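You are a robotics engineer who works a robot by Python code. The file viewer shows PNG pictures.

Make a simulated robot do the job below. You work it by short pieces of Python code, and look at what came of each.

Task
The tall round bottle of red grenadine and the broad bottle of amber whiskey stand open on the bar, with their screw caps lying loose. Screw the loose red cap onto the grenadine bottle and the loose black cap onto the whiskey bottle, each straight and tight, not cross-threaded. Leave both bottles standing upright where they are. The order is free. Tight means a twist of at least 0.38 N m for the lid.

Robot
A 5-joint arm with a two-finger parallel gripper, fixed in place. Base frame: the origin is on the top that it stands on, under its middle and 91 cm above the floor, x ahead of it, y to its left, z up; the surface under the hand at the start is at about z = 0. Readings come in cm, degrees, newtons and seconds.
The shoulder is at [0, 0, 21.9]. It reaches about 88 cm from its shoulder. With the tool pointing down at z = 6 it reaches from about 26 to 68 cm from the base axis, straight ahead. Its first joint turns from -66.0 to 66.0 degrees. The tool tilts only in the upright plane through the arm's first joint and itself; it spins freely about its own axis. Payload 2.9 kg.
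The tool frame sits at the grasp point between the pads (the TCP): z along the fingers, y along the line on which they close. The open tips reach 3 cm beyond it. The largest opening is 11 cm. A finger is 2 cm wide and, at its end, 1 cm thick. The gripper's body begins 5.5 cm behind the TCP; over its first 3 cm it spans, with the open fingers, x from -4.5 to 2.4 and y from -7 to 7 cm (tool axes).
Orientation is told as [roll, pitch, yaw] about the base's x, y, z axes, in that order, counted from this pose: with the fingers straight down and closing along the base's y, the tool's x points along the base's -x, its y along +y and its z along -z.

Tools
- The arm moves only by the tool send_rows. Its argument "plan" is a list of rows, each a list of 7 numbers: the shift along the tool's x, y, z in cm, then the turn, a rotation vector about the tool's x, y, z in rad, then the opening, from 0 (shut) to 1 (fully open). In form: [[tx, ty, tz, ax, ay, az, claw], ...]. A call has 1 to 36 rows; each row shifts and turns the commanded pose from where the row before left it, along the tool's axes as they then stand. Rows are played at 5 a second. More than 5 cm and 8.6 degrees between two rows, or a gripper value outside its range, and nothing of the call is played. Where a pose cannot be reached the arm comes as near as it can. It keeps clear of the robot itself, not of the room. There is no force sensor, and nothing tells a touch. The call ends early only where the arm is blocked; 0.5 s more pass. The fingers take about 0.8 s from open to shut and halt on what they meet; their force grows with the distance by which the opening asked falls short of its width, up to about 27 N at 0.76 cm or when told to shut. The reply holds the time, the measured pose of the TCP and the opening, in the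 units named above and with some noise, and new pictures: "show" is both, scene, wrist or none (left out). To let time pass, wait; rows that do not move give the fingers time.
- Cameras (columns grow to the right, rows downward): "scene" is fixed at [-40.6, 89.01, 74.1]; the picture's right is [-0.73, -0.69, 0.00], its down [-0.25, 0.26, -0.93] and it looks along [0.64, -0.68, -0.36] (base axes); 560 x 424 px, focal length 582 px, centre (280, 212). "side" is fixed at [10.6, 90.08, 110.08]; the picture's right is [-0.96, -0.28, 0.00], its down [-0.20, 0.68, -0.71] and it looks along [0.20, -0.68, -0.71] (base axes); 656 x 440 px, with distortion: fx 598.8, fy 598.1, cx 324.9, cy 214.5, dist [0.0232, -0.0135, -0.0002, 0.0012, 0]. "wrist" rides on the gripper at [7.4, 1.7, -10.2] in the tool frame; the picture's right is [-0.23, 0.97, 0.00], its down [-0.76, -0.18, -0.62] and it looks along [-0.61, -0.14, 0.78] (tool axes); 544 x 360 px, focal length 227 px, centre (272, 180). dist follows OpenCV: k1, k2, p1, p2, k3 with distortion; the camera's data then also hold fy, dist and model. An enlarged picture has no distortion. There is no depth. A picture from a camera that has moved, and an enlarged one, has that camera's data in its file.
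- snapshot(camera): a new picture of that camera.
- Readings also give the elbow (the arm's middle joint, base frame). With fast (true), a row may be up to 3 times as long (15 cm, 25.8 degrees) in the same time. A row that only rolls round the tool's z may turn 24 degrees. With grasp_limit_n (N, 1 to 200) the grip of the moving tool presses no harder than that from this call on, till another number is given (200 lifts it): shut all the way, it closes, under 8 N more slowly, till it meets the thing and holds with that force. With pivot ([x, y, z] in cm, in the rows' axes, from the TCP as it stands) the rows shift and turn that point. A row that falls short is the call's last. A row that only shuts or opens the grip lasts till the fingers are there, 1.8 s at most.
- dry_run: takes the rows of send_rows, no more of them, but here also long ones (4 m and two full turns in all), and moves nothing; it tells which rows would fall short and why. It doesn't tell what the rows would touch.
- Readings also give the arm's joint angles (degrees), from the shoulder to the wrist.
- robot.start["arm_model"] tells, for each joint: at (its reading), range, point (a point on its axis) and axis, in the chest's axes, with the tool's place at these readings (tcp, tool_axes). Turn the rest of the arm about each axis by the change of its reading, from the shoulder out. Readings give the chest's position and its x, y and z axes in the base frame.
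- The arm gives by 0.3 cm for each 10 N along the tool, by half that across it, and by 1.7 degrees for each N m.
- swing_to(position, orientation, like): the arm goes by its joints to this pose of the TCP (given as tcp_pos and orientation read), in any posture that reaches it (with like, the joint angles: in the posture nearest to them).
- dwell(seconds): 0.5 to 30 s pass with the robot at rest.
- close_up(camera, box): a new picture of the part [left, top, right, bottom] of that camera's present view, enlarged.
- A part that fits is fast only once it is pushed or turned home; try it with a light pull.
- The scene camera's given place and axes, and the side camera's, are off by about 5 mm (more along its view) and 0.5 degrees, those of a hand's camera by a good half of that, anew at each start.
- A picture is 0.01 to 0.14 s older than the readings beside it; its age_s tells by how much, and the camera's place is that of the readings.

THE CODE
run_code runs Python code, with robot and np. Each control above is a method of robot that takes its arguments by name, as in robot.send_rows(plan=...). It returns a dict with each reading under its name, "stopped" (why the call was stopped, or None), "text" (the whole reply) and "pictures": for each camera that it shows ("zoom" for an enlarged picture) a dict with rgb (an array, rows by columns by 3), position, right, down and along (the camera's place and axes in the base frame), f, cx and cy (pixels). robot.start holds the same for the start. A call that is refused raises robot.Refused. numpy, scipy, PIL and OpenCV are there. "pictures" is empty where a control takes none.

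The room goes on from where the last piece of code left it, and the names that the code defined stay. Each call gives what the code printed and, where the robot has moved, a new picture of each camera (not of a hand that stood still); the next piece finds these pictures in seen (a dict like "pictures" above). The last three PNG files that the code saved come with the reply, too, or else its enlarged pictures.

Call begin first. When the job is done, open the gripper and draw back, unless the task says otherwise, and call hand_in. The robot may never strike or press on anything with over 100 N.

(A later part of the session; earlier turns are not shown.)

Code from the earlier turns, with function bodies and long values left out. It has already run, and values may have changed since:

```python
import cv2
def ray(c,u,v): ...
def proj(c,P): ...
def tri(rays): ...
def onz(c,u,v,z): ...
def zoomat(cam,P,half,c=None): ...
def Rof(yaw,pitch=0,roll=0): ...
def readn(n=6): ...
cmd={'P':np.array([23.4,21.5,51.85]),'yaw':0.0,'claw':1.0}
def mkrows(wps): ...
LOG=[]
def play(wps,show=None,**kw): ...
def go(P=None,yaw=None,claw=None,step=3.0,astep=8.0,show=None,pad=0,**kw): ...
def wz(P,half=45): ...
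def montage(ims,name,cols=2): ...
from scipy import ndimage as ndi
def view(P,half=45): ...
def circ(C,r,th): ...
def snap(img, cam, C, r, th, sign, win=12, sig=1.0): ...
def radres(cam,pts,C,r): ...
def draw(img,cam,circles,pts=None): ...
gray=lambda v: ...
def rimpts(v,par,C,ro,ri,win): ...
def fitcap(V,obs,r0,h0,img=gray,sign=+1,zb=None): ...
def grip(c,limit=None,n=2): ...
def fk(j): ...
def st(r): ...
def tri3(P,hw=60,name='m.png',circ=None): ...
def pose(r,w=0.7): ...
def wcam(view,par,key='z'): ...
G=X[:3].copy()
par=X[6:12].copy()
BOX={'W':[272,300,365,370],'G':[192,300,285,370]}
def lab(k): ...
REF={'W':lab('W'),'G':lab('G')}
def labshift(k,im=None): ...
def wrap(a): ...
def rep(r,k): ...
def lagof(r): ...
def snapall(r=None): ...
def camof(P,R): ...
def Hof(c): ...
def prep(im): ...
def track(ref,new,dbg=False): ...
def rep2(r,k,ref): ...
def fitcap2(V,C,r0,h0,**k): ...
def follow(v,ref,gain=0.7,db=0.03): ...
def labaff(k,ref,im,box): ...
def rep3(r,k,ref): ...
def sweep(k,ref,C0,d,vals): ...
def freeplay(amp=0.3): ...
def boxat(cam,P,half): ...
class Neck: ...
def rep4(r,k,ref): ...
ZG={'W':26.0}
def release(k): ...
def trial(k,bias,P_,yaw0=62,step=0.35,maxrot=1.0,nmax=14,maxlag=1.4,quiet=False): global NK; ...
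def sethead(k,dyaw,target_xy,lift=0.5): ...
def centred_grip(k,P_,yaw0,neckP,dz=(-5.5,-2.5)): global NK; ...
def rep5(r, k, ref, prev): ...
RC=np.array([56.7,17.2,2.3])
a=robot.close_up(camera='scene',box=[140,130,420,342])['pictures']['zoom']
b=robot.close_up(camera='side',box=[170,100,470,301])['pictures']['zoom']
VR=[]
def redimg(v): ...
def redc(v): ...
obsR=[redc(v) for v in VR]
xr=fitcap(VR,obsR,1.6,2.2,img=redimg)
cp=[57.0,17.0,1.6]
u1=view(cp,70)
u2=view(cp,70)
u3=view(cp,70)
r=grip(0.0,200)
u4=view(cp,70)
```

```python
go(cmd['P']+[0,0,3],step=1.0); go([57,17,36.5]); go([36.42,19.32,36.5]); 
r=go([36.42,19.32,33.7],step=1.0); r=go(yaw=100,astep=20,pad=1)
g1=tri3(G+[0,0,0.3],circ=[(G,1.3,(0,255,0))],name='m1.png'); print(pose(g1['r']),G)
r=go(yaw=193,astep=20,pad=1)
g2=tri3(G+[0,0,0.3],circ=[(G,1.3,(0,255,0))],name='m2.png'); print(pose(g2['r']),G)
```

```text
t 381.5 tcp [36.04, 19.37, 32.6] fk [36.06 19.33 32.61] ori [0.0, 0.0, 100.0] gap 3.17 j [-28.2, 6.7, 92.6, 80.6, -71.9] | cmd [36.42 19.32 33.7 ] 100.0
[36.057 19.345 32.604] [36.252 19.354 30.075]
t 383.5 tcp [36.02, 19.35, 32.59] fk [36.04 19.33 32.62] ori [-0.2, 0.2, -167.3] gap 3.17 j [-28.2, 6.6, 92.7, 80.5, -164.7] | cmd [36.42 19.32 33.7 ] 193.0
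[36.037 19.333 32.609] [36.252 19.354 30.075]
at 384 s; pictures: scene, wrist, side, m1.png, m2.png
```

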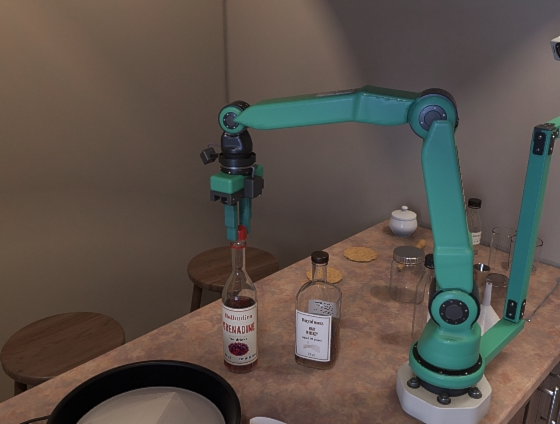

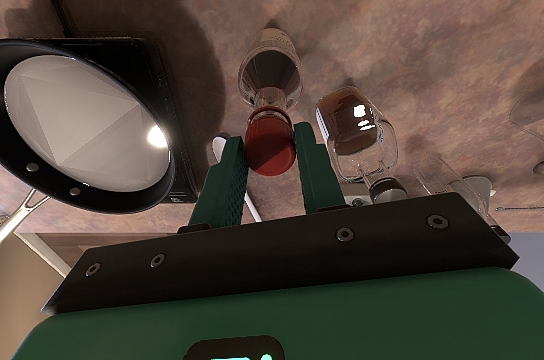

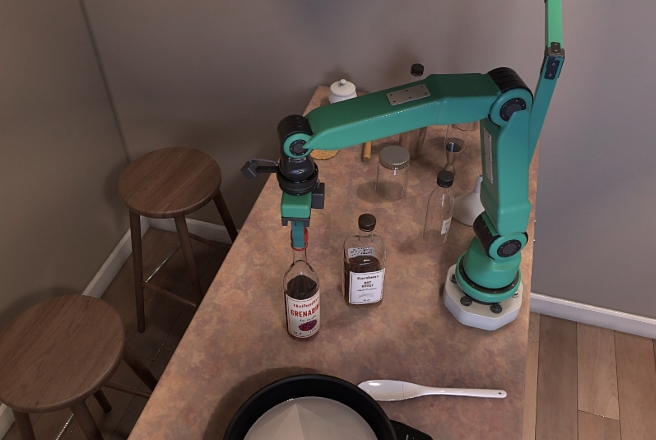

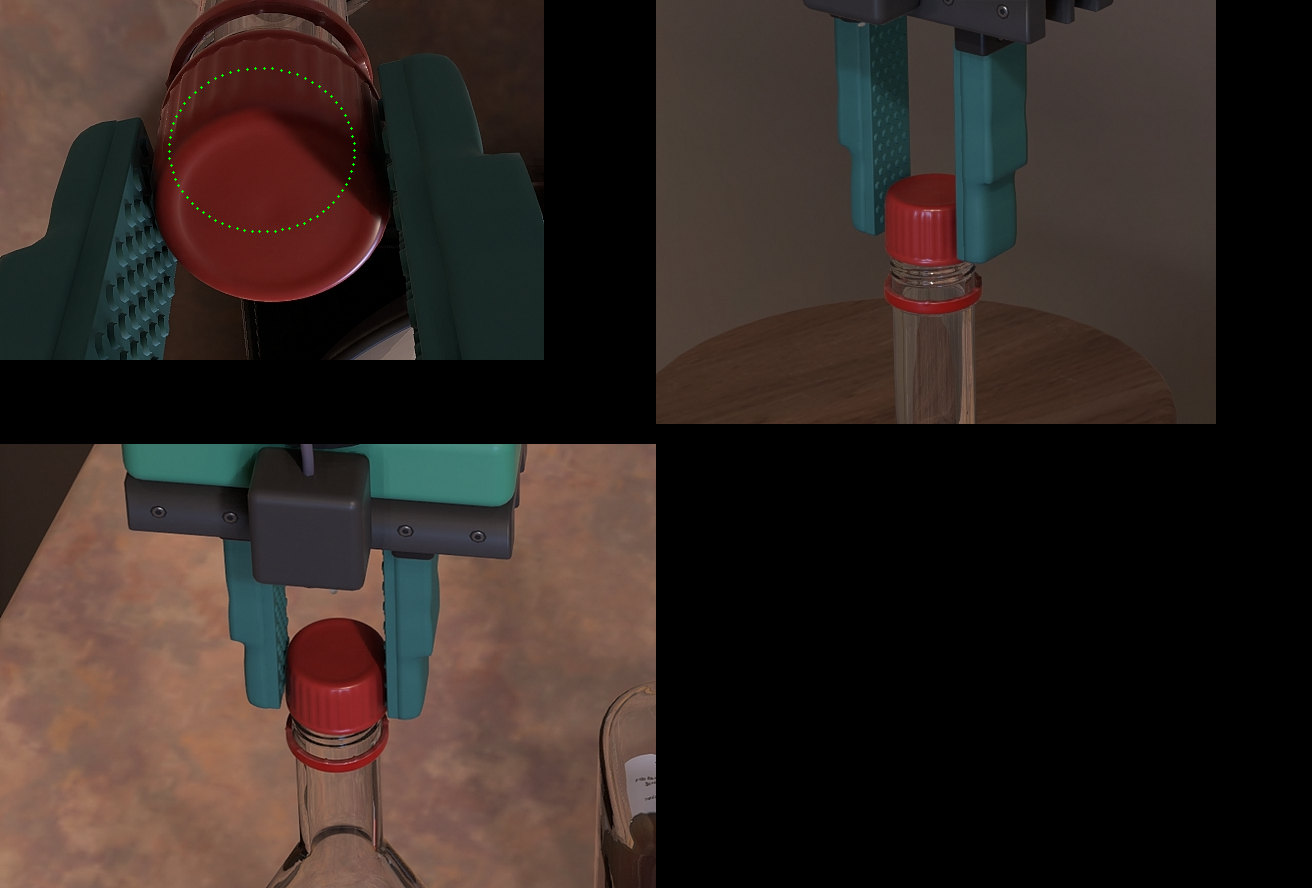

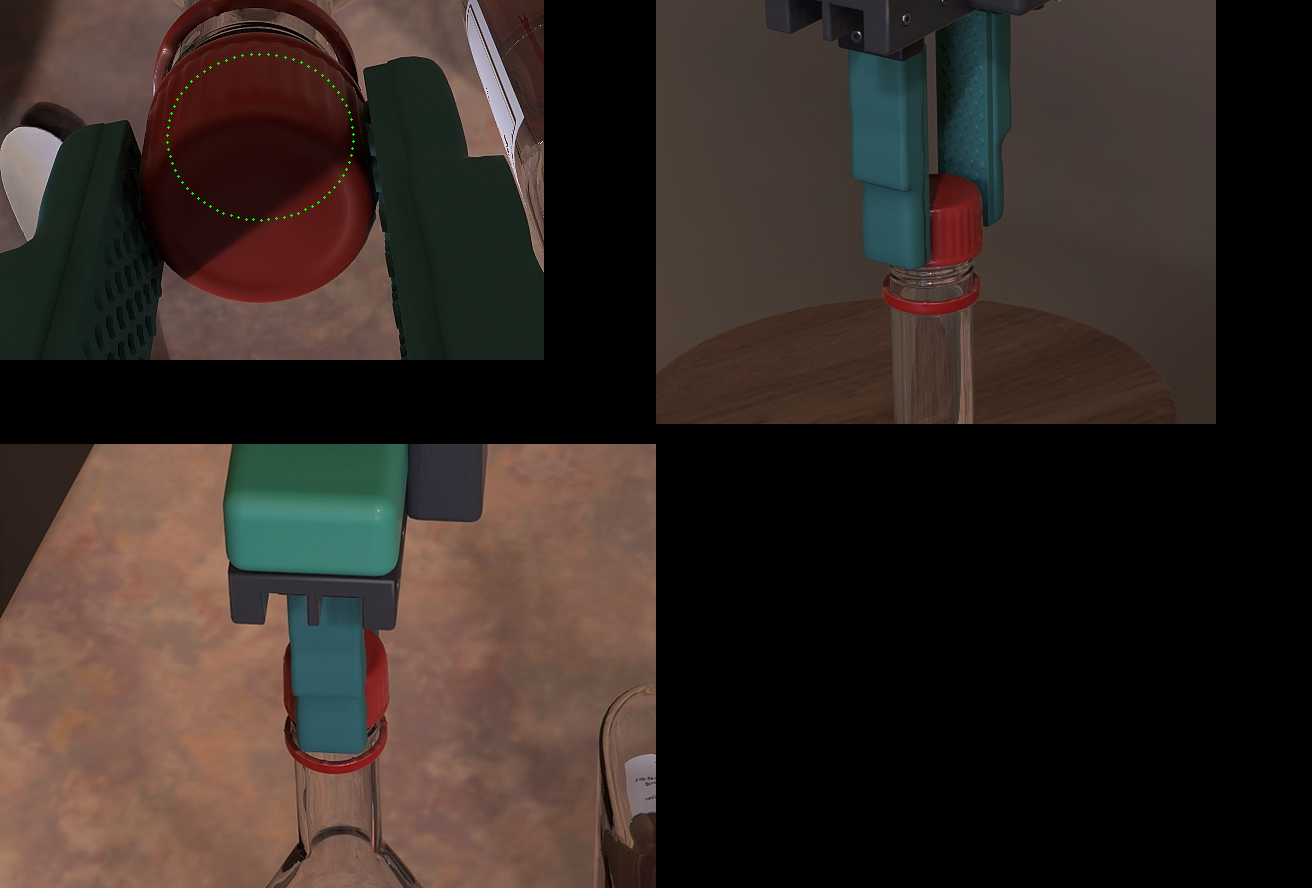

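```python
for l in LOG[-7:]: print(l)
print('label shift',labshift('G'))
r=go(cmd['P']+[0,0,1.1],step=0.3,pad=1); st(r); print(r['text'])
print('label shift',labshift('G'))
r=go(yaw=170,astep=12,pad=1); p1=pose(r); r=go(yaw=193,astep=12,pad=1); p2=pose(r); print(p1,p2,cmd['P'])
g3=tri3(G+[0,0,0.3],circ=[(G,1.3,(0,255,0))],name='m2.png')
```

```text
(array([57.17, 16.95,  3.35]), 0.0, [57.03, 17.05, 3.37], [0.0, 0.0, 0.0], 3.17)
(array([57.17, 16.95,  6.35]), 0.0, [57.03, 17.1, 6.32], [0.0, 0.0, 0.0], 3.17)
(array([57. , 17. , 36.5]), 0.0, [56.68, 16.97, 35.51], [0.0, -0.1, 0.0], 3.17)
(array([36.42, 19.32, 36.5 ]), 0.0, [36.28, 19.34, 35.51], [0.0, 0.0, 0.0], 3.17)
(array([36.42, 19.32, 33.7 ]), 0.0, [36.11, 19.24, 32.96], [0.1, -0.4, -0.1], 3.17)
(array([36.42, 19.32, 33.7 ]), 100.0, [36.02, 19.34, 32.61], [0.0, 0.0, 100.1], 3.17)
(array([36.42, 19.32, 33.7 ]), 193.0, [36.02, 19.35, 32.59], [-0.2, 0.2, -167.2], 3.17)
label shift (0.1, 0.0, 1.0)
t 384.7 tcp [36.08, 19.35, 33.6] fk [36.07 19.34 33.69] ori [-0.1, 0.2, -167.3] gap 3.17 j [-28.2, 6.6, 90.9, 82.4, -164.6] | cmd [36.42 19.32 34.8 ] 193.0
time: 384.7
tcp_pos: [36.08, 19.35, 33.6]
orientation: [-0.1, 0.2, -167.3]
finger_gap: 3.17
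joint angles: [-28.2, 6.6, 0.0, 90.9, 0.0, 82.4, -164.6]
elbow: [5.98, 3.0, 55.16]
joints allow a turn about the tool's z of: [330.0, 0.0]
chest position: [0.03, 0.02, 21.94]
chest axes: [[1.0, 0.0, 0.0], [0.0, 1.0, 0.0], [0.0, 0.0, 1.0]]
label shift (0.1, -0.0, 1.0)
[36.061 19.336 33.714] [36.077 19.343 33.661] [36.42 19.32 34.8 ]
t 387.2 tcp [36.09, 19.35, 33.6] fk [36.07 19.34 33.69] ori [0.0, 0.1, -167.2] gap 3.17 j [-28.2, 6.6, 90.9, 82.4, -164.7] | cmd [36.42 19.32 34.8 ] 193.0
at 387 s; pictures: scene, wrist, side, m2.png
```

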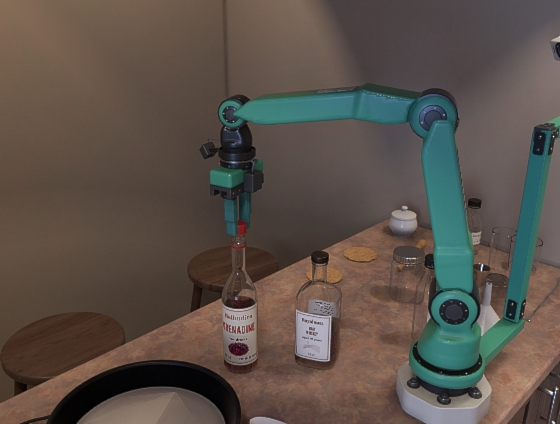

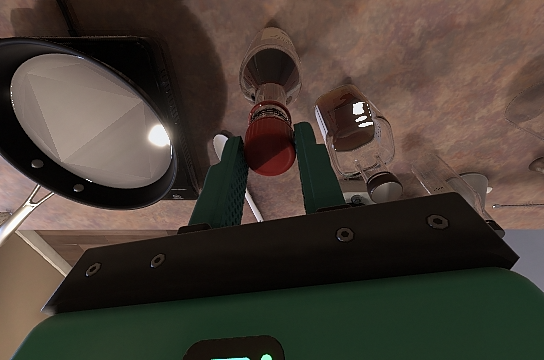

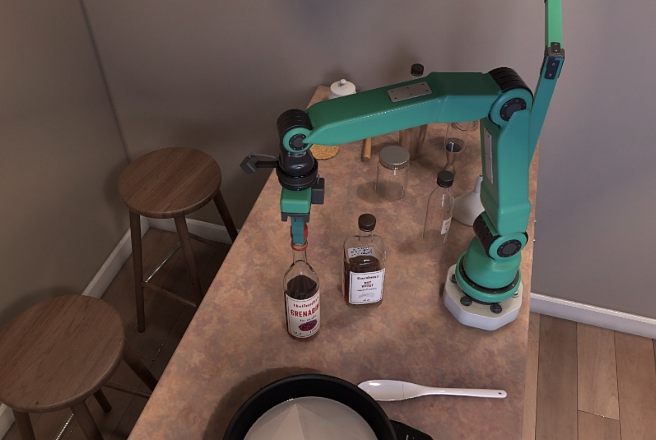

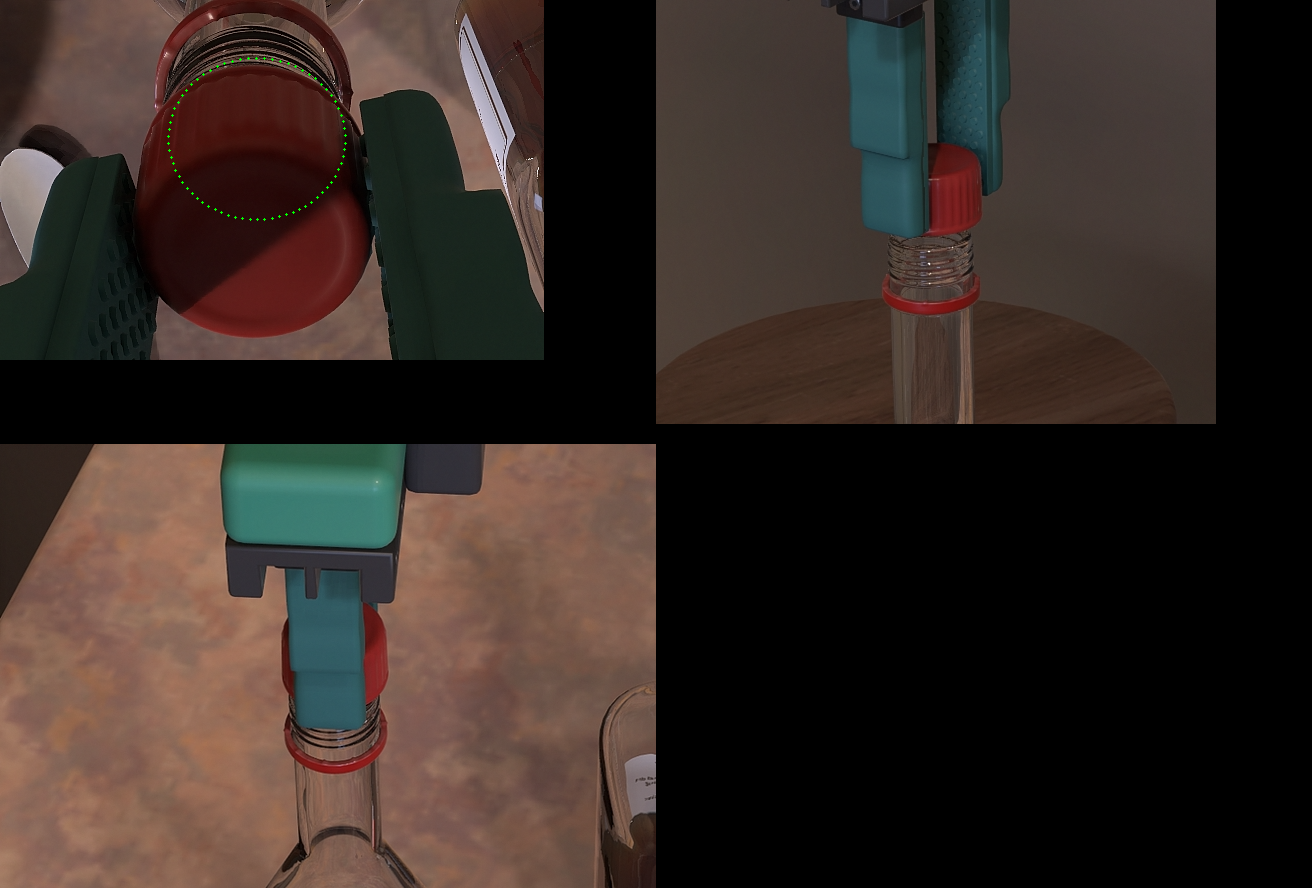

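```python
cmd['P']=np.array([36.24,19.31,33.68])
r=go([36.42,19.32,33.5],pad=1); st(r)
for i in range(14):
    r=go(cmd['P']+[0,0,-0.2 if i<6 else -0.13],pad=1); p=pose(r); print(np.round(cmd['P'][2],2),'pose',np.round(p,2),'give',np.round(p-cmd['P'],2),r['orientation'],labshift('G'))
    if p[2]-cmd['P'][2]>0.17: break
g4=tri3(G+[0,0,-0.5],name='m2.png')
```

```text
t 387.7 tcp [36.28, 19.39, 33.48] fk [36.23 19.35 33.54] ori [0.0, 0.1, -167.2] gap 3.17 j [-28.1, 6.8, 90.9, 82.1, -164.7] | cmd [36.42 19.32 33.5 ] 193.0
33.3 pose [36.3  19.38 33.28] give [-0.12  0.06 -0.02] [0.0, 0.1, -167.2] (0.1, -0.0, 1.0)
33.1 pose [36.27 19.38 33.19] give [-0.15  0.06  0.09] [0.0, 0.1, -167.2] (0.1, -0.0, 1.0)
32.9 pose [36.24 19.37 33.13] give [-0.18  0.05  0.23] [0.0, 0.1, -167.2] (0.1, 0.0, 1.0)
t 390.4 tcp [36.28, 19.41, 33.17] fk [36.25 19.36 33.04] ori [0.0, 0.1, -167.2] gap 3.17 j [-28.1, 7.0, 91.5, 81.5, -164.7] | cmd [36.42 19.32 32.9 ] 193.0
at 390 s; pictures: scene, wrist, side, m2.png
```

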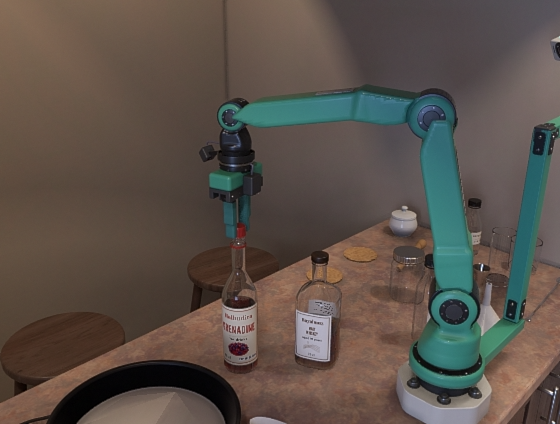

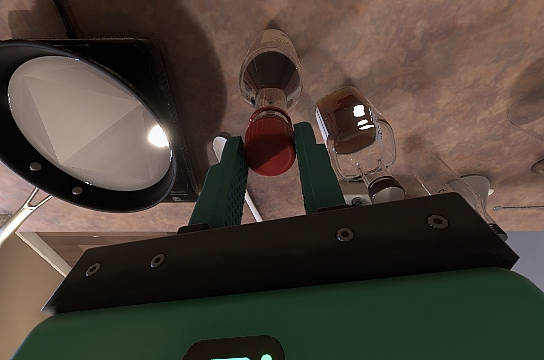

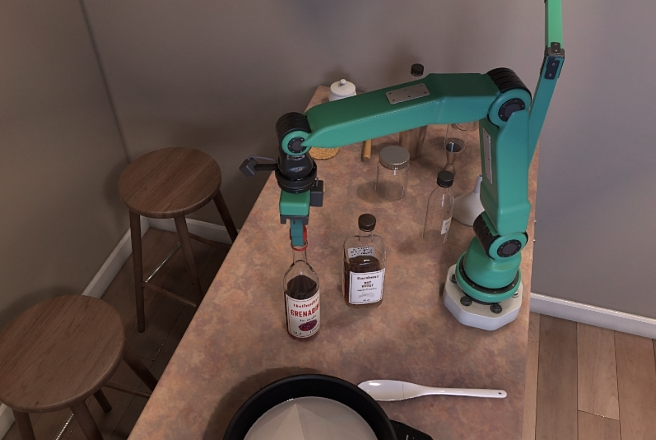

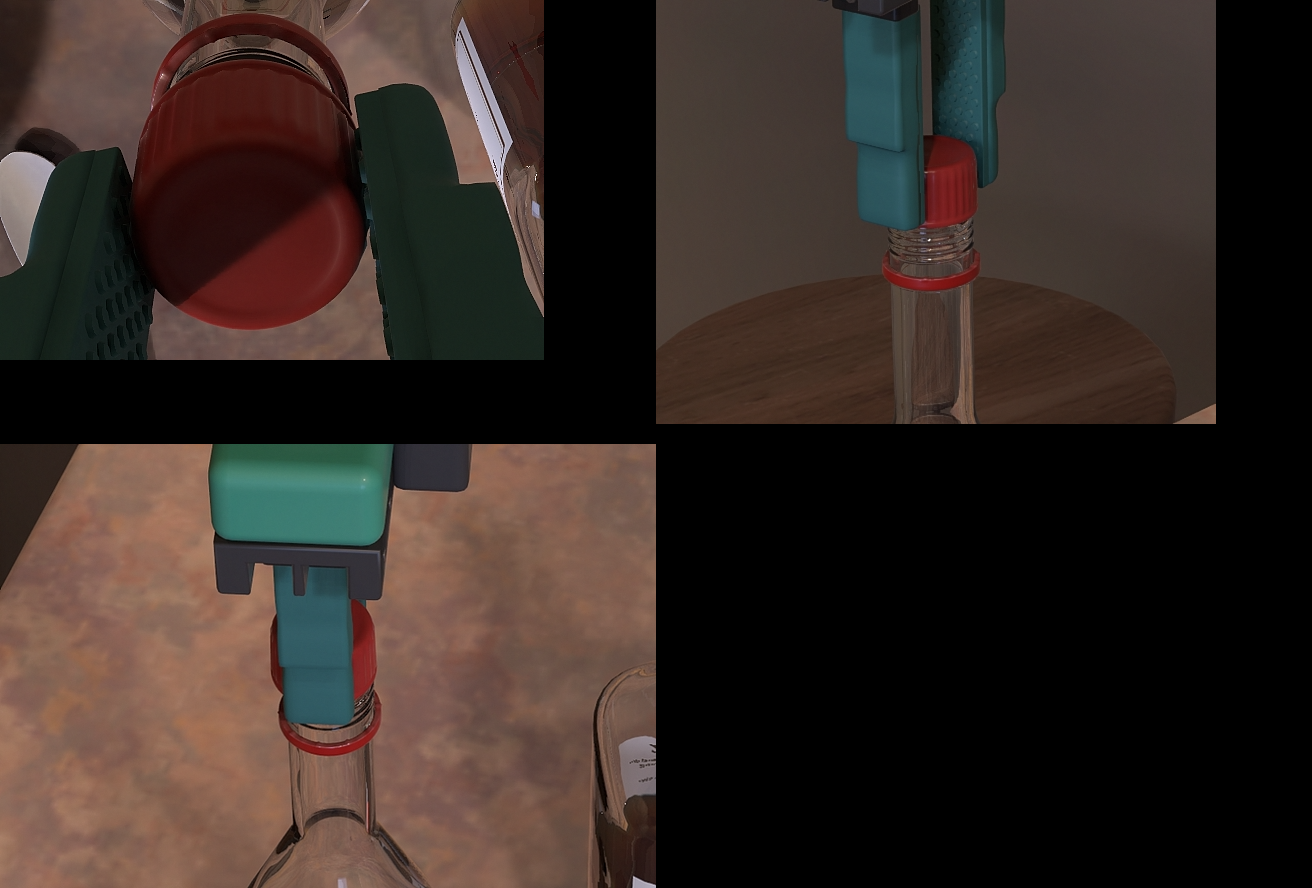

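```python
r=go(cmd['P']+[-0.17,0,0.7],step=0.3,pad=1); st(r)
z=u4['z']; k=z['f']/226.9; l=272-z['cx']/k; t=180-z['cy']/k; box=[int(round(l)),int(round(t)),int(round(l+544/k)),int(round(t+360/k))]; print(box)
r=go(yaw=100,astep=20,pad=1)
n1=robot.close_up(camera='wrist',box=box)['pictures']['zoom']
def redmask(im):
    im=im.astype(float); return ndi.gaussian_filter((im[...,1]+1)/(im[...,0]+im[...,1]+2),1)<0.3
def outline(im,m,col):
    im=im.copy(); e=m^ndi.binary_erosion(m); im[e]=col; return im
m0=ndi.binary_fill_holes(ndi.binary_opening(redmask(z['rgb']),iterations=2))
ims=[outline(z['rgb'],m0,(0,255,0)),outline(n1['rgb'],m0,(0,255,0))]
SB=boxat('side',G,55); CB=boxat('scene',G,47)
for y in [100,10,-80,190]:
    r=go(yaw=y,astep=20,pad=1); st(r)
    a=robot.close_up(camera='side',box=SB)['pictures']['zoom']['rgb']; b=robot.close_up(camera='scene',box=CB)['pictures']['zoom']['rgb']
    ims.append(np.hstack([a[60:420,200:470],b[40:400,145:415]]))
montage(ims,'m.png')
```

```text
t 391.4 tcp [36.04, 19.32, 33.7] fk [36.08 19.26 33.64] ori [0.0, 0.2, -167.2] gap 3.17 j [-28.1, 6.5, 91.1, 82.2, -164.7] | cmd [36.25 19.32 33.6 ] 193.0
[201, 107, 341, 200]
t 393.8 tcp [36.02, 19.39, 33.6] fk [35.96 19.36 33.65] ori [-0.3, 0.0, 99.8] gap 3.17 j [-28.3, 6.4, 91.2, 82.2, -71.6] | cmd [36.25 19.32 33.6 ] 100.0
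t 395.4 tcp [36.05, 19.3, 33.72] fk [36.08 19.26 33.64] ori [0.2, -0.2, 10.1] gap 3.17 j [-28.1, 6.5, 91.1, 82.2, 18.1] | cmd [36.25 19.32 33.6 ] 10.0
t 397.0 tcp [36.07, 19.29, 33.57] fk [36.12 19.37 33.68] ori [0.0, 0.0, -79.9] gap 3.17 j [-28.2, 6.7, 90.8, 82.4, 108.1] | cmd [36.25 19.32 33.6 ] -80.0
t 400.4 tcp [36.04, 19.35, 33.71] fk [36.04 19.24 33.69] ori [0.0, 0.0, -170.2] gap 3.17 j [-28.1, 6.6, 90.9, 82.6, -161.6] | cmd [36.25 19.32 33.6 ] 190.0
at 400 s; pictures: scene, wrist, side, m.png
```

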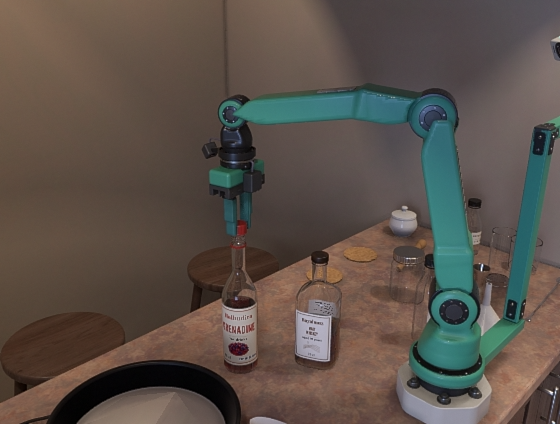

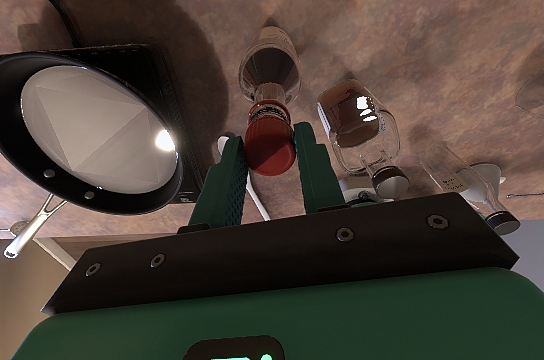

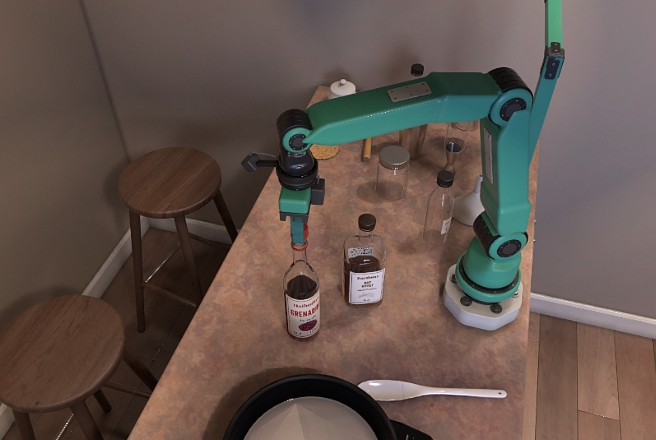

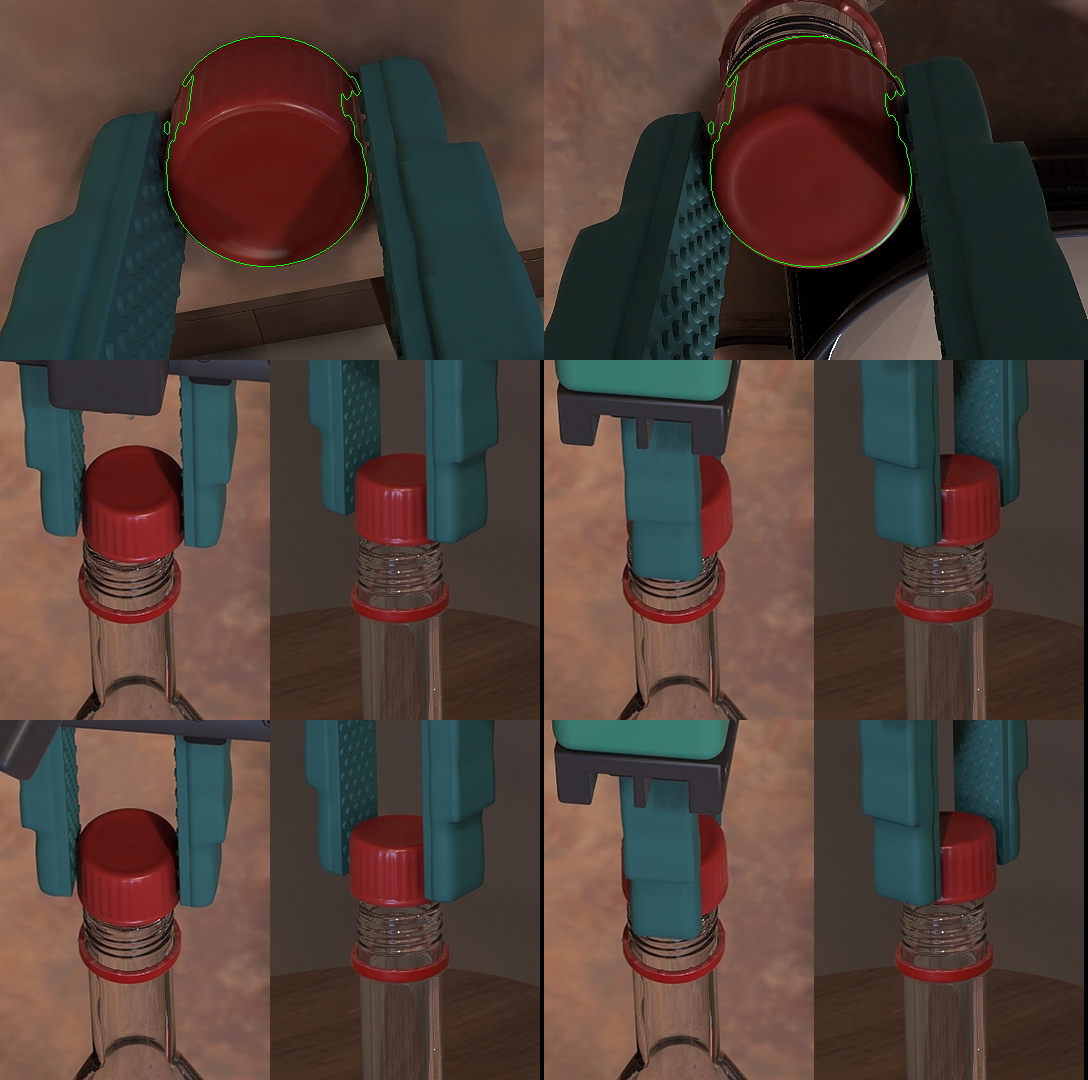

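```python
r=go([36.31,19.39,33.45],yaw=193,pad=1); st(r)
for i in range(16):
    r=go(cmd['P']+[0,0,-0.15],pad=1); p=pose(r); print(np.round(cmd['P'][2],2),'pose',np.round(p,2),'give',np.round(p-cmd['P'],2),r['orientation'],labshift('G'))
    if p[2]-cmd['P'][2]>0.2: break
g5=tri3(G+[0,0,-0.5],name='m2.png')
```

```text
t 401.0 tcp [36.15, 19.4, 33.56] fk [36.1  19.36 33.49] ori [-0.1, -0.1, -167.2] gap 3.17 j [-28.2, 6.8, 91.0, 82.3, -164.6] | cmd [36.31 19.39 33.45] 193.0
33.3 pose [36.14 19.38 33.5 ] give [-0.17 -0.01  0.2 ] [-0.1, -0.1, -167.2] (0.1, 0.0, 1.0)
t 402.0 tcp [36.21, 19.4, 33.43] fk [36.13 19.37 33.43] ori [-0.1, -0.1, -167.2] gap 3.17 j [-28.2, 6.8, 91.1, 82.1, -164.6] | cmd [36.31 19.39 33.3 ] 193.0
at 402 s; pictures: scene, wrist, side, m2.png
```

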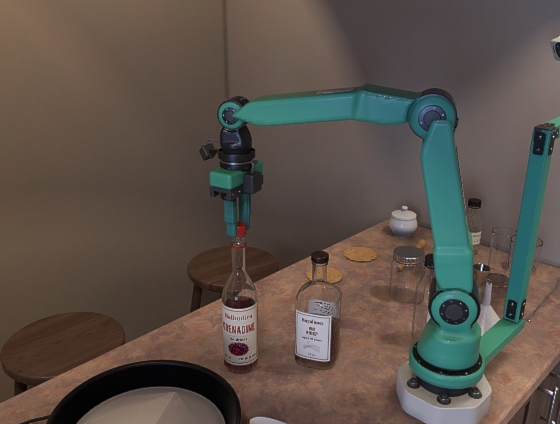

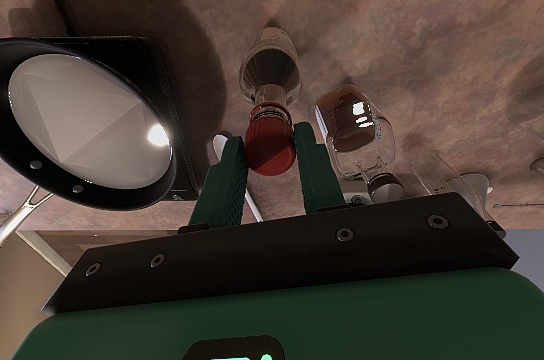

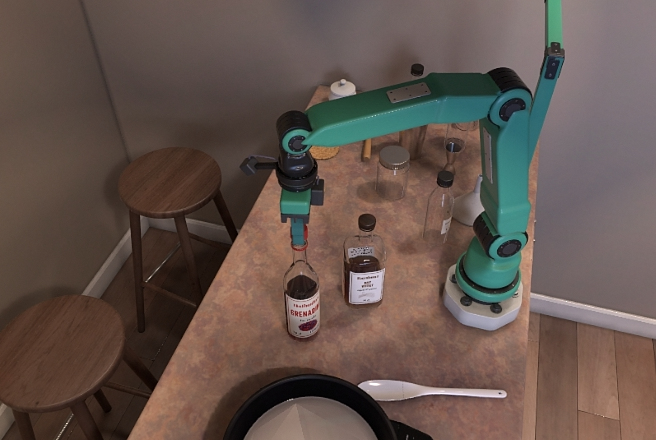

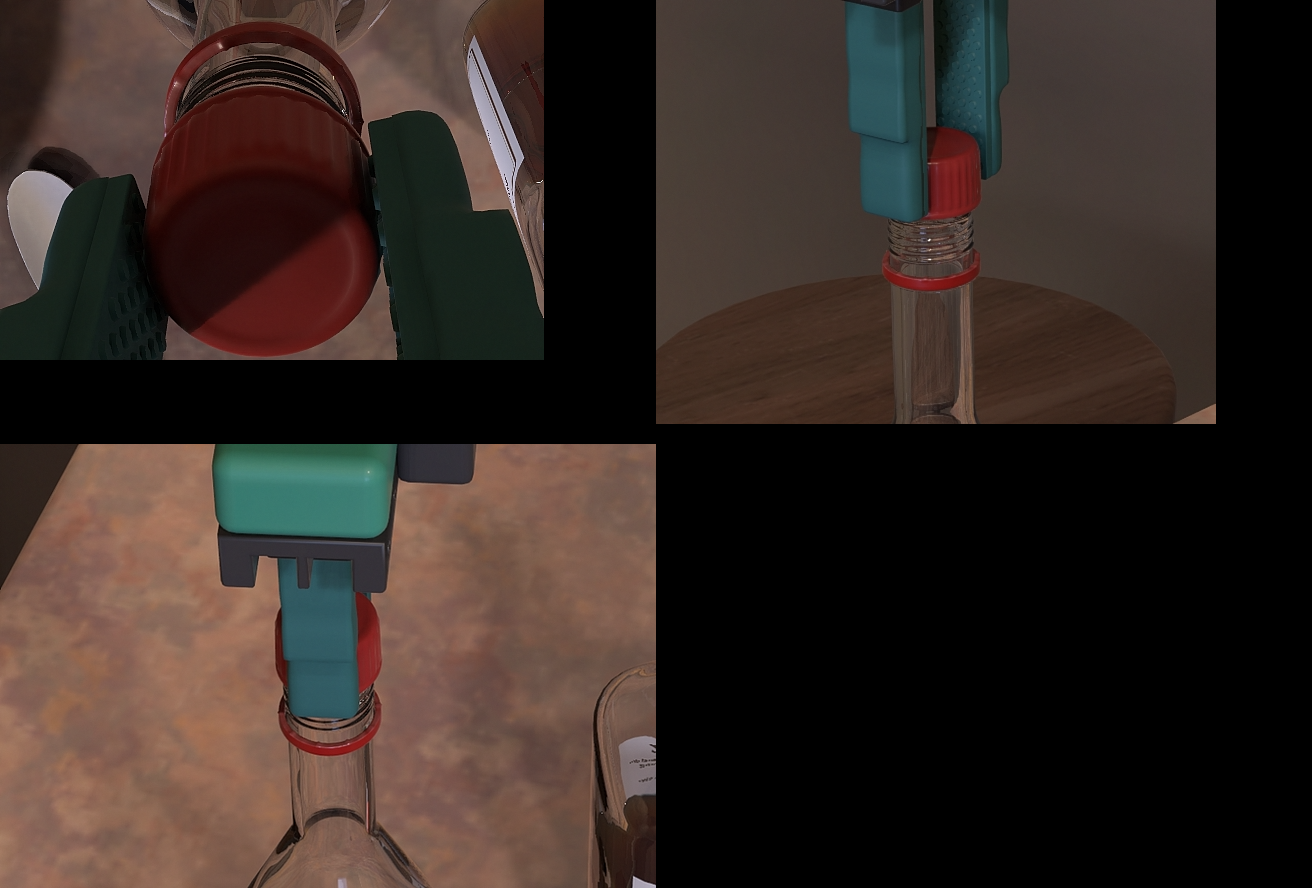

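```python
for i in range(16):
    r=go(cmd['P']+[0,0,-0.15],pad=1); p=pose(r); print(np.round(cmd['P'][2],2),'pose',np.round(p,2),'give',np.round(p-cmd['P'],2),r['orientation'],labshift('G'))
    if p[2]-cmd['P'][2]>0.29: break
g5=tri3(G+[0,0,-0.5],name='m2.png')
```

```text
33.15 pose [36.16 19.4  33.3 ] give [-0.15  0.01  0.15] [-0.1, -0.2, -167.2] (0.1, 0.0, 1.0)
33.0 pose [36.21 19.42 33.08] give [-0.1   0.03  0.08] [-0.1, -0.1, -167.2] (0.1, 0.0, 1.0)
32.85 pose [36.2  19.39 32.88] give [-0.11  0.    0.03] [-0.1, -0.1, -167.2] (0.1, -0.0, 1.0)
32.7 pose [36.12 19.38 32.76] give [-0.19 -0.01  0.06] [-0.1, -0.1, -167.2] (0.1, 0.0, 1.0)
32.55 pose [36.13 19.39 32.56] give [-0.18 -0.    0.01] [-0.1, -0.1, -167.2] (0.1, 0.0, 1.0)
32.4 pose [36.15 19.38 32.47] give [-0.16 -0.01  0.07] [-0.1, -0.1, -167.2] (0.1, 0.0, 1.0)
32.25 pose [36.16 19.37 32.34] give [-0.15 -0.02  0.09] [-0.1, -0.2, -167.2] (0.1, 0.0, 1.0)
32.1 pose [36.15 19.38 32.23] give [-0.16 -0.01  0.13] [-0.1, -0.2, -167.2] (0.1, 0.0, 1.0)
31.95 pose [36.11 19.37 32.06] give [-0.2  -0.02  0.11] [-0.1, -0.1, -167.2] (0.1, -0.0, 1.0)
31.8 pose [36.13 19.36 31.98] give [-0.18 -0.03  0.18] [-0.1, -0.1, -167.2] (0.1, -0.0, 1.0)
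31.65 pose [36.12 19.42 31.71] give [-0.19  0.03  0.06] [-0.1, -0.1, -167.2] (-0.1, -0.0, 1.0)
31.5 pose [36.14 19.43 31.71] give [-0.17  0.04  0.21] [-0.1, -0.1, -167.2] (-0.1, -0.0, 1.0)
31.35 pose [36.14 19.43 31.71] give [-0.17  0.04  0.36] [-0.1, -0.1, -167.2] (-0.1, -0.0, 1.0)
t 409.6 tcp [36.06, 19.52, 31.68] fk [36.17 19.4  31.73] ori [-0.1, -0.1, -167.2] gap 3.17 j [-28.2, 7.1, 93.6, 79.3, -164.6] | cmd [36.31 19.39 31.35] 193.0
at 410 s; pictures: scene, wrist, side, m2.png
```

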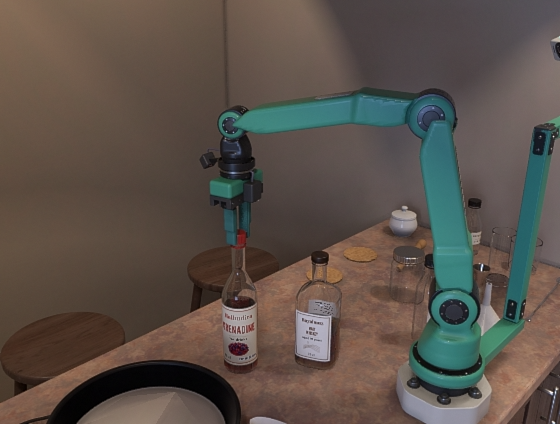

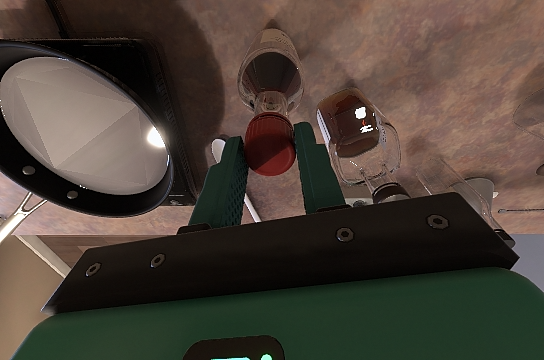

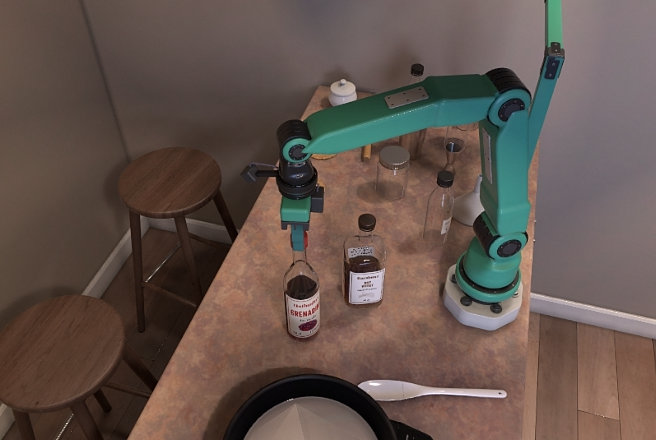

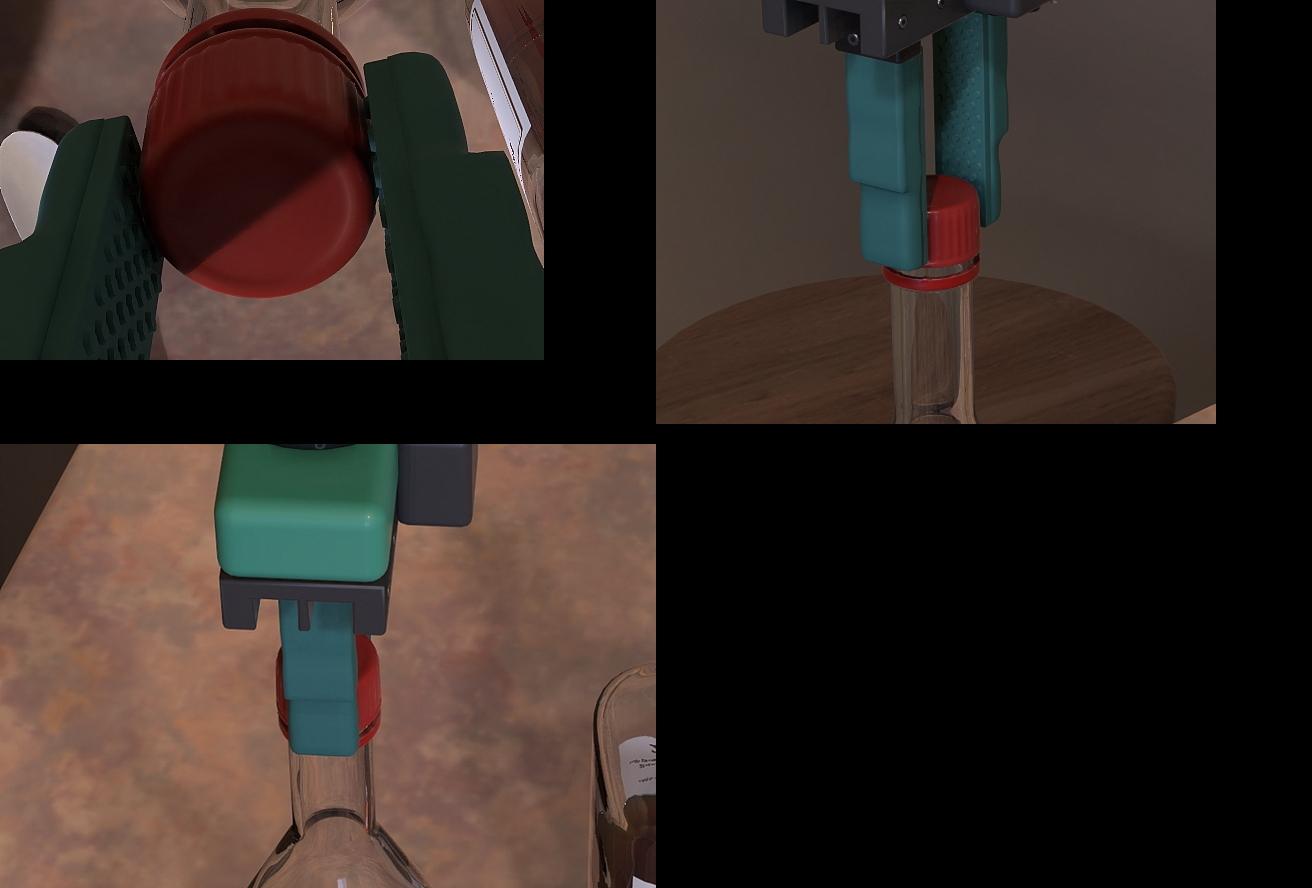

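```python
REF['G0']=REF['G'].copy()
r=go(cmd['P']+[0,0,0.05],pad=1)
s0=labshift('G'); turned=0
while cmd['yaw']>-125:
    d=20 if turned<200 else 8
    r=go(cmd['P']+[0.001*d/20*2,0,-0.3*d/360],yaw=cmd['yaw']-d,astep=7 if d>10 else 4,pad=1); turned+=d; p,lag,s=rep(r,'G')
    if abs(s[0]-s0[0])>3.5 or lag>0.6: break
    s0=s
print('turned',turned)
g6=tri3(G+[0,0,-0.5],name='m2.png')
```

```text
yaw 173.0 lag 0.10/0.10 z 31.71 give [-0.17  0.05  0.32] rp [-0.1, 0.0] gap 3.17 label (-0.1, -0.0, 1.0)
yaw 153.0 lag 0.10/0.10 z 31.71 give [-0.19  0.05  0.34] rp [-0.1, 0.0] gap 3.17 label (-0.1, -0.0, 1.0)
yaw 133.0 lag 0.00/0.10 z 31.68 give [-0.15  0.06  0.33] rp [-0.1, 0.0] gap 3.17 label (-0.1, -0.0, 1.0)
yaw 113.0 lag 0.00/0.10 z 31.72 give [-0.2  -0.02  0.39] rp [-0.3, 0.0] gap 3.17 label (0.8, -0.2, 0.99)
yaw 93.0 lag 0.20/0.10 z 31.71 give [-0.16  0.    0.39] rp [-0.1, -0.1] gap 3.17 label (0.5, -0.2, 0.99)
yaw 73.0 lag 0.00/0.00 z 31.63 give [-0.14 -0.01  0.33] rp [-0.2, -0.2] gap 3.17 label (0.3, -0.2, 0.99)
yaw 53.0 lag 0.00/0.00 z 31.58 give [-0.15 -0.02  0.3 ] rp [-0.2, -0.3] gap 3.17 label (0.3, -0.1, 0.99)
yaw 33.0 lag 0.00/0.10 z 31.58 give [-0.04  0.04  0.32] rp [0.0, -0.2] gap 3.17 label (-0.2, -0.1, 1.0)
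yaw 13.0 lag 0.00/-0.10 z 31.55 give [-0.11 -0.03  0.3 ] rp [0.1, -0.4] gap 3.17 label (0.2, -0.2, 0.99)
yaw -7.0 lag -0.10/-0.10 z 31.48 give [-0.11  0.02  0.24] rp [0.1, -0.2] gap 3.17 label (-0.3, 0.3, 0.99)
yaw -15.0 lag -0.10/0.00 z 31.49 give [-0.16 -0.    0.26] rp [0.1, -0.2] gap 3.17 label (-0.1, 0.6, 0.99)
yaw -23.0 lag 0.10/0.10 z 31.51 give [-0.19 -0.02  0.29] rp [0.1, -0.1] gap 3.17 label (0.2, 0.3, 0.99)
yaw -31.0 lag 0.00/0.00 z 31.51 give [-0.19 -0.02  0.3 ] rp [0.1, -0.1] gap 3.17 label (0.2, 0.3, 0.99)
yaw -39.0 lag -0.20/-0.20 z 31.50 give [-0.18 -0.    0.29] rp [0.0, 0.0] gap 3.17 label (-0.1, 0.5, 0.99)
yaw -47.0 lag -0.20/-0.10 z 31.50 give [-0.14 -0.05  0.3 ] rp [0.0, 0.0] gap 3.17 label (-0.5, 0.1, 0.99)
yaw -55.0 lag 0.40/0.40 z 31.45 give [-0.12 -0.04  0.26] rp [-0.1, 0.0] gap 3.17 label (-2.0, 0.2, 1.0)
yaw -63.0 lag 0.10/0.10 z 31.46 give [-0.18 -0.07  0.27] rp [0.0, 0.0] gap 3.17 label (-13.8, 0.5, 0.94)
turned 256
t 428.1 tcp [36.05, 19.31, 31.41] fk [36.2  19.33 31.48] ori [-0.2, 0.0, -63.0] gap 3.17 j [-28.1, 7.2, 93.9, 79.0, 91.1] | cmd [36.34 19.39 31.19] -63.0
at 428 s; pictures: scene, wrist, side, m2.png
```

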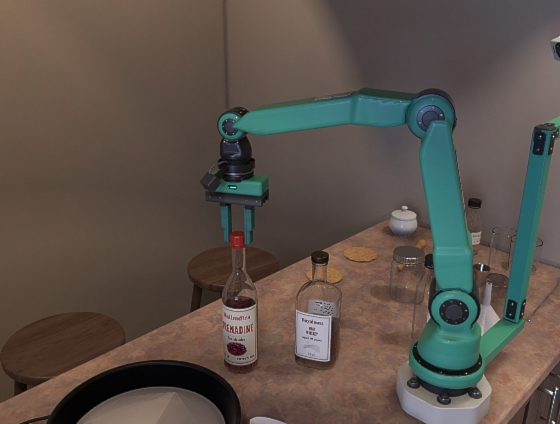

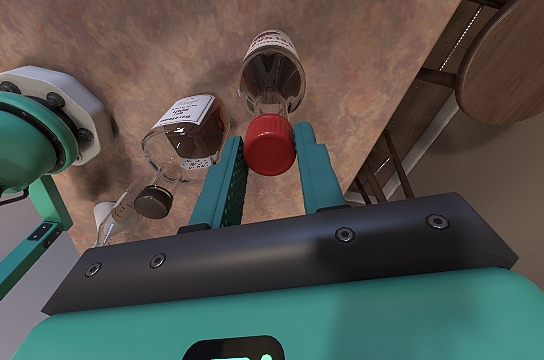

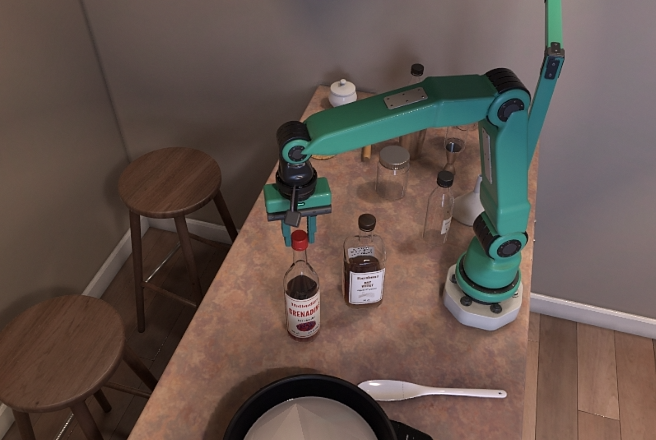

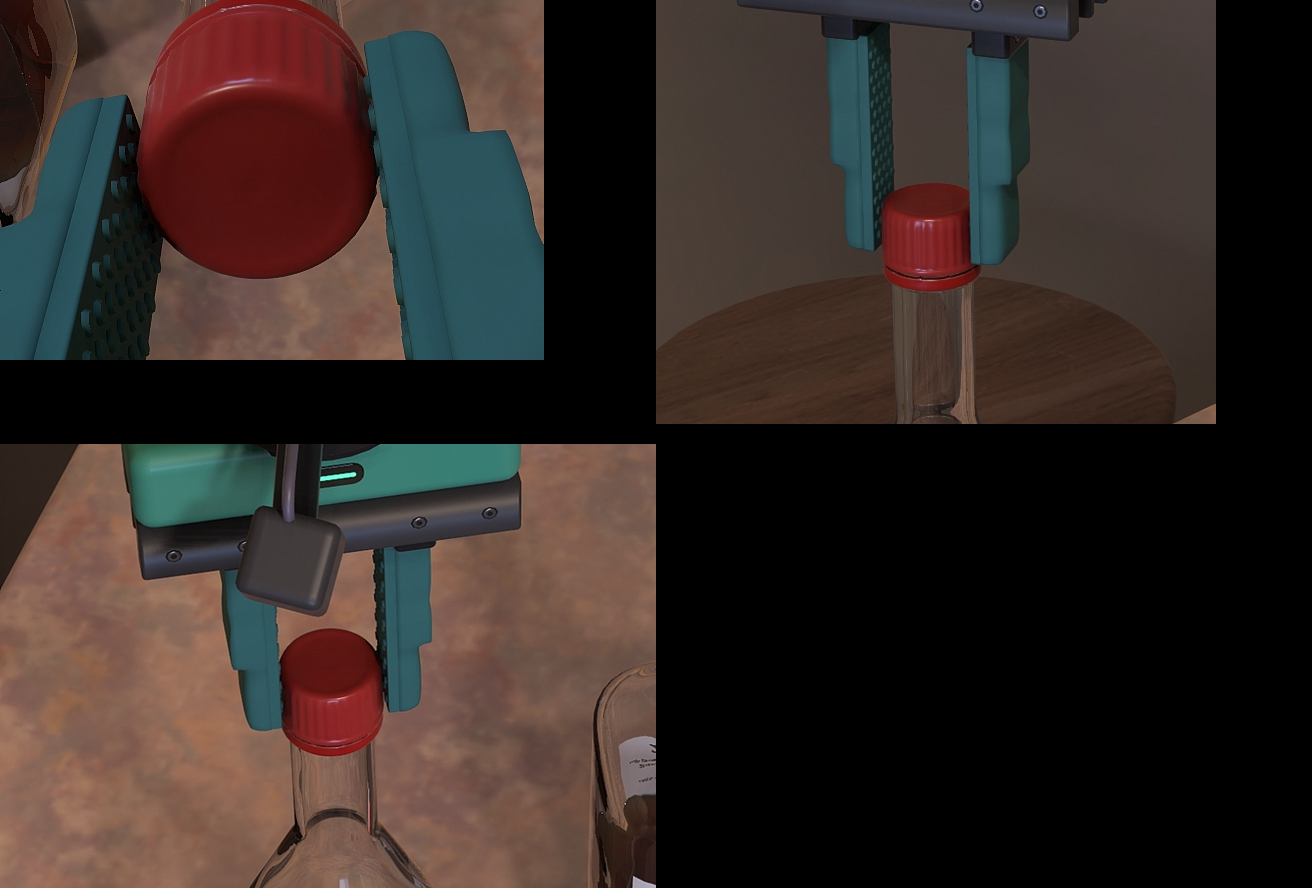

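```python
go(cmd['P']+[0,0,0.25],pad=1); grip(0.0,8); r=grip(0.44,n=4); st(r)
ZG['G']=cmd['P'][2]
zG=robot.close_up(camera='scene',box=BOX['G'])['pictures']['zoom']
def sil(im):
    g=im.astype(float); lum=ndi.gaussian_filter(g[...,1]/(g[...,0]+1)*100+g.mean(2),1.2); out=[]
    for y0 in (60,110,235,300):
        pr=lum[y0-12:y0+12].mean(0); d=np.gradient(pr)
        out.append(pr)
    return out
def unwrap(im,cxy,rad=3.62):
    a0=np.arctan2(zG['position'][1]-cxy[1],zG['position'][0]-cxy[0])
    th=a0+np.radians(np.arange(-65,65.01,0.25)); zz=np.arange(14.5,2.5,-0.04)
    TH,ZZ=np.meshgrid(th,zz); Pw=np.c_[cxy[0]+rad*np.cos(TH.ravel()),cxy[1]+rad*np.sin(TH.ravel()),ZZ.ravel()]
    uv=proj(zG,Pw).astype(np.float32)-0.5
    return cv2.remap(im,uv[:,0].reshape(TH.shape),uv[:,1].reshape(TH.shape),cv2.INTER_CUBIC)
cxy0=np.array([36.1,19.75])
im=zG['rgb'].copy()
for zz in (3,8,14):
    for p in proj(zG,circ([*cxy0,zz],3.62,np.linspace(0,6.28,80))): cv2.circle(im,(int(p[0]),int(p[1])),1,(0,255,0),-1)
montage([im,unwrap(REF['G0'],cxy0),unwrap(zG['rgb'],cxy0)],'m.png',cols=3)
```

```text
t 430.3 tcp [36.18, 19.36, 31.43] fk [36.2  19.33 31.48] ori [-0.2, 0.0, -63.0] gap 4.82 j [-28.1, 7.2, 93.9, 79.0, 91.1] | cmd [36.34 19.39 31.44] -63.0
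at 430 s; pictures: scene, wrist, side, m.png
```

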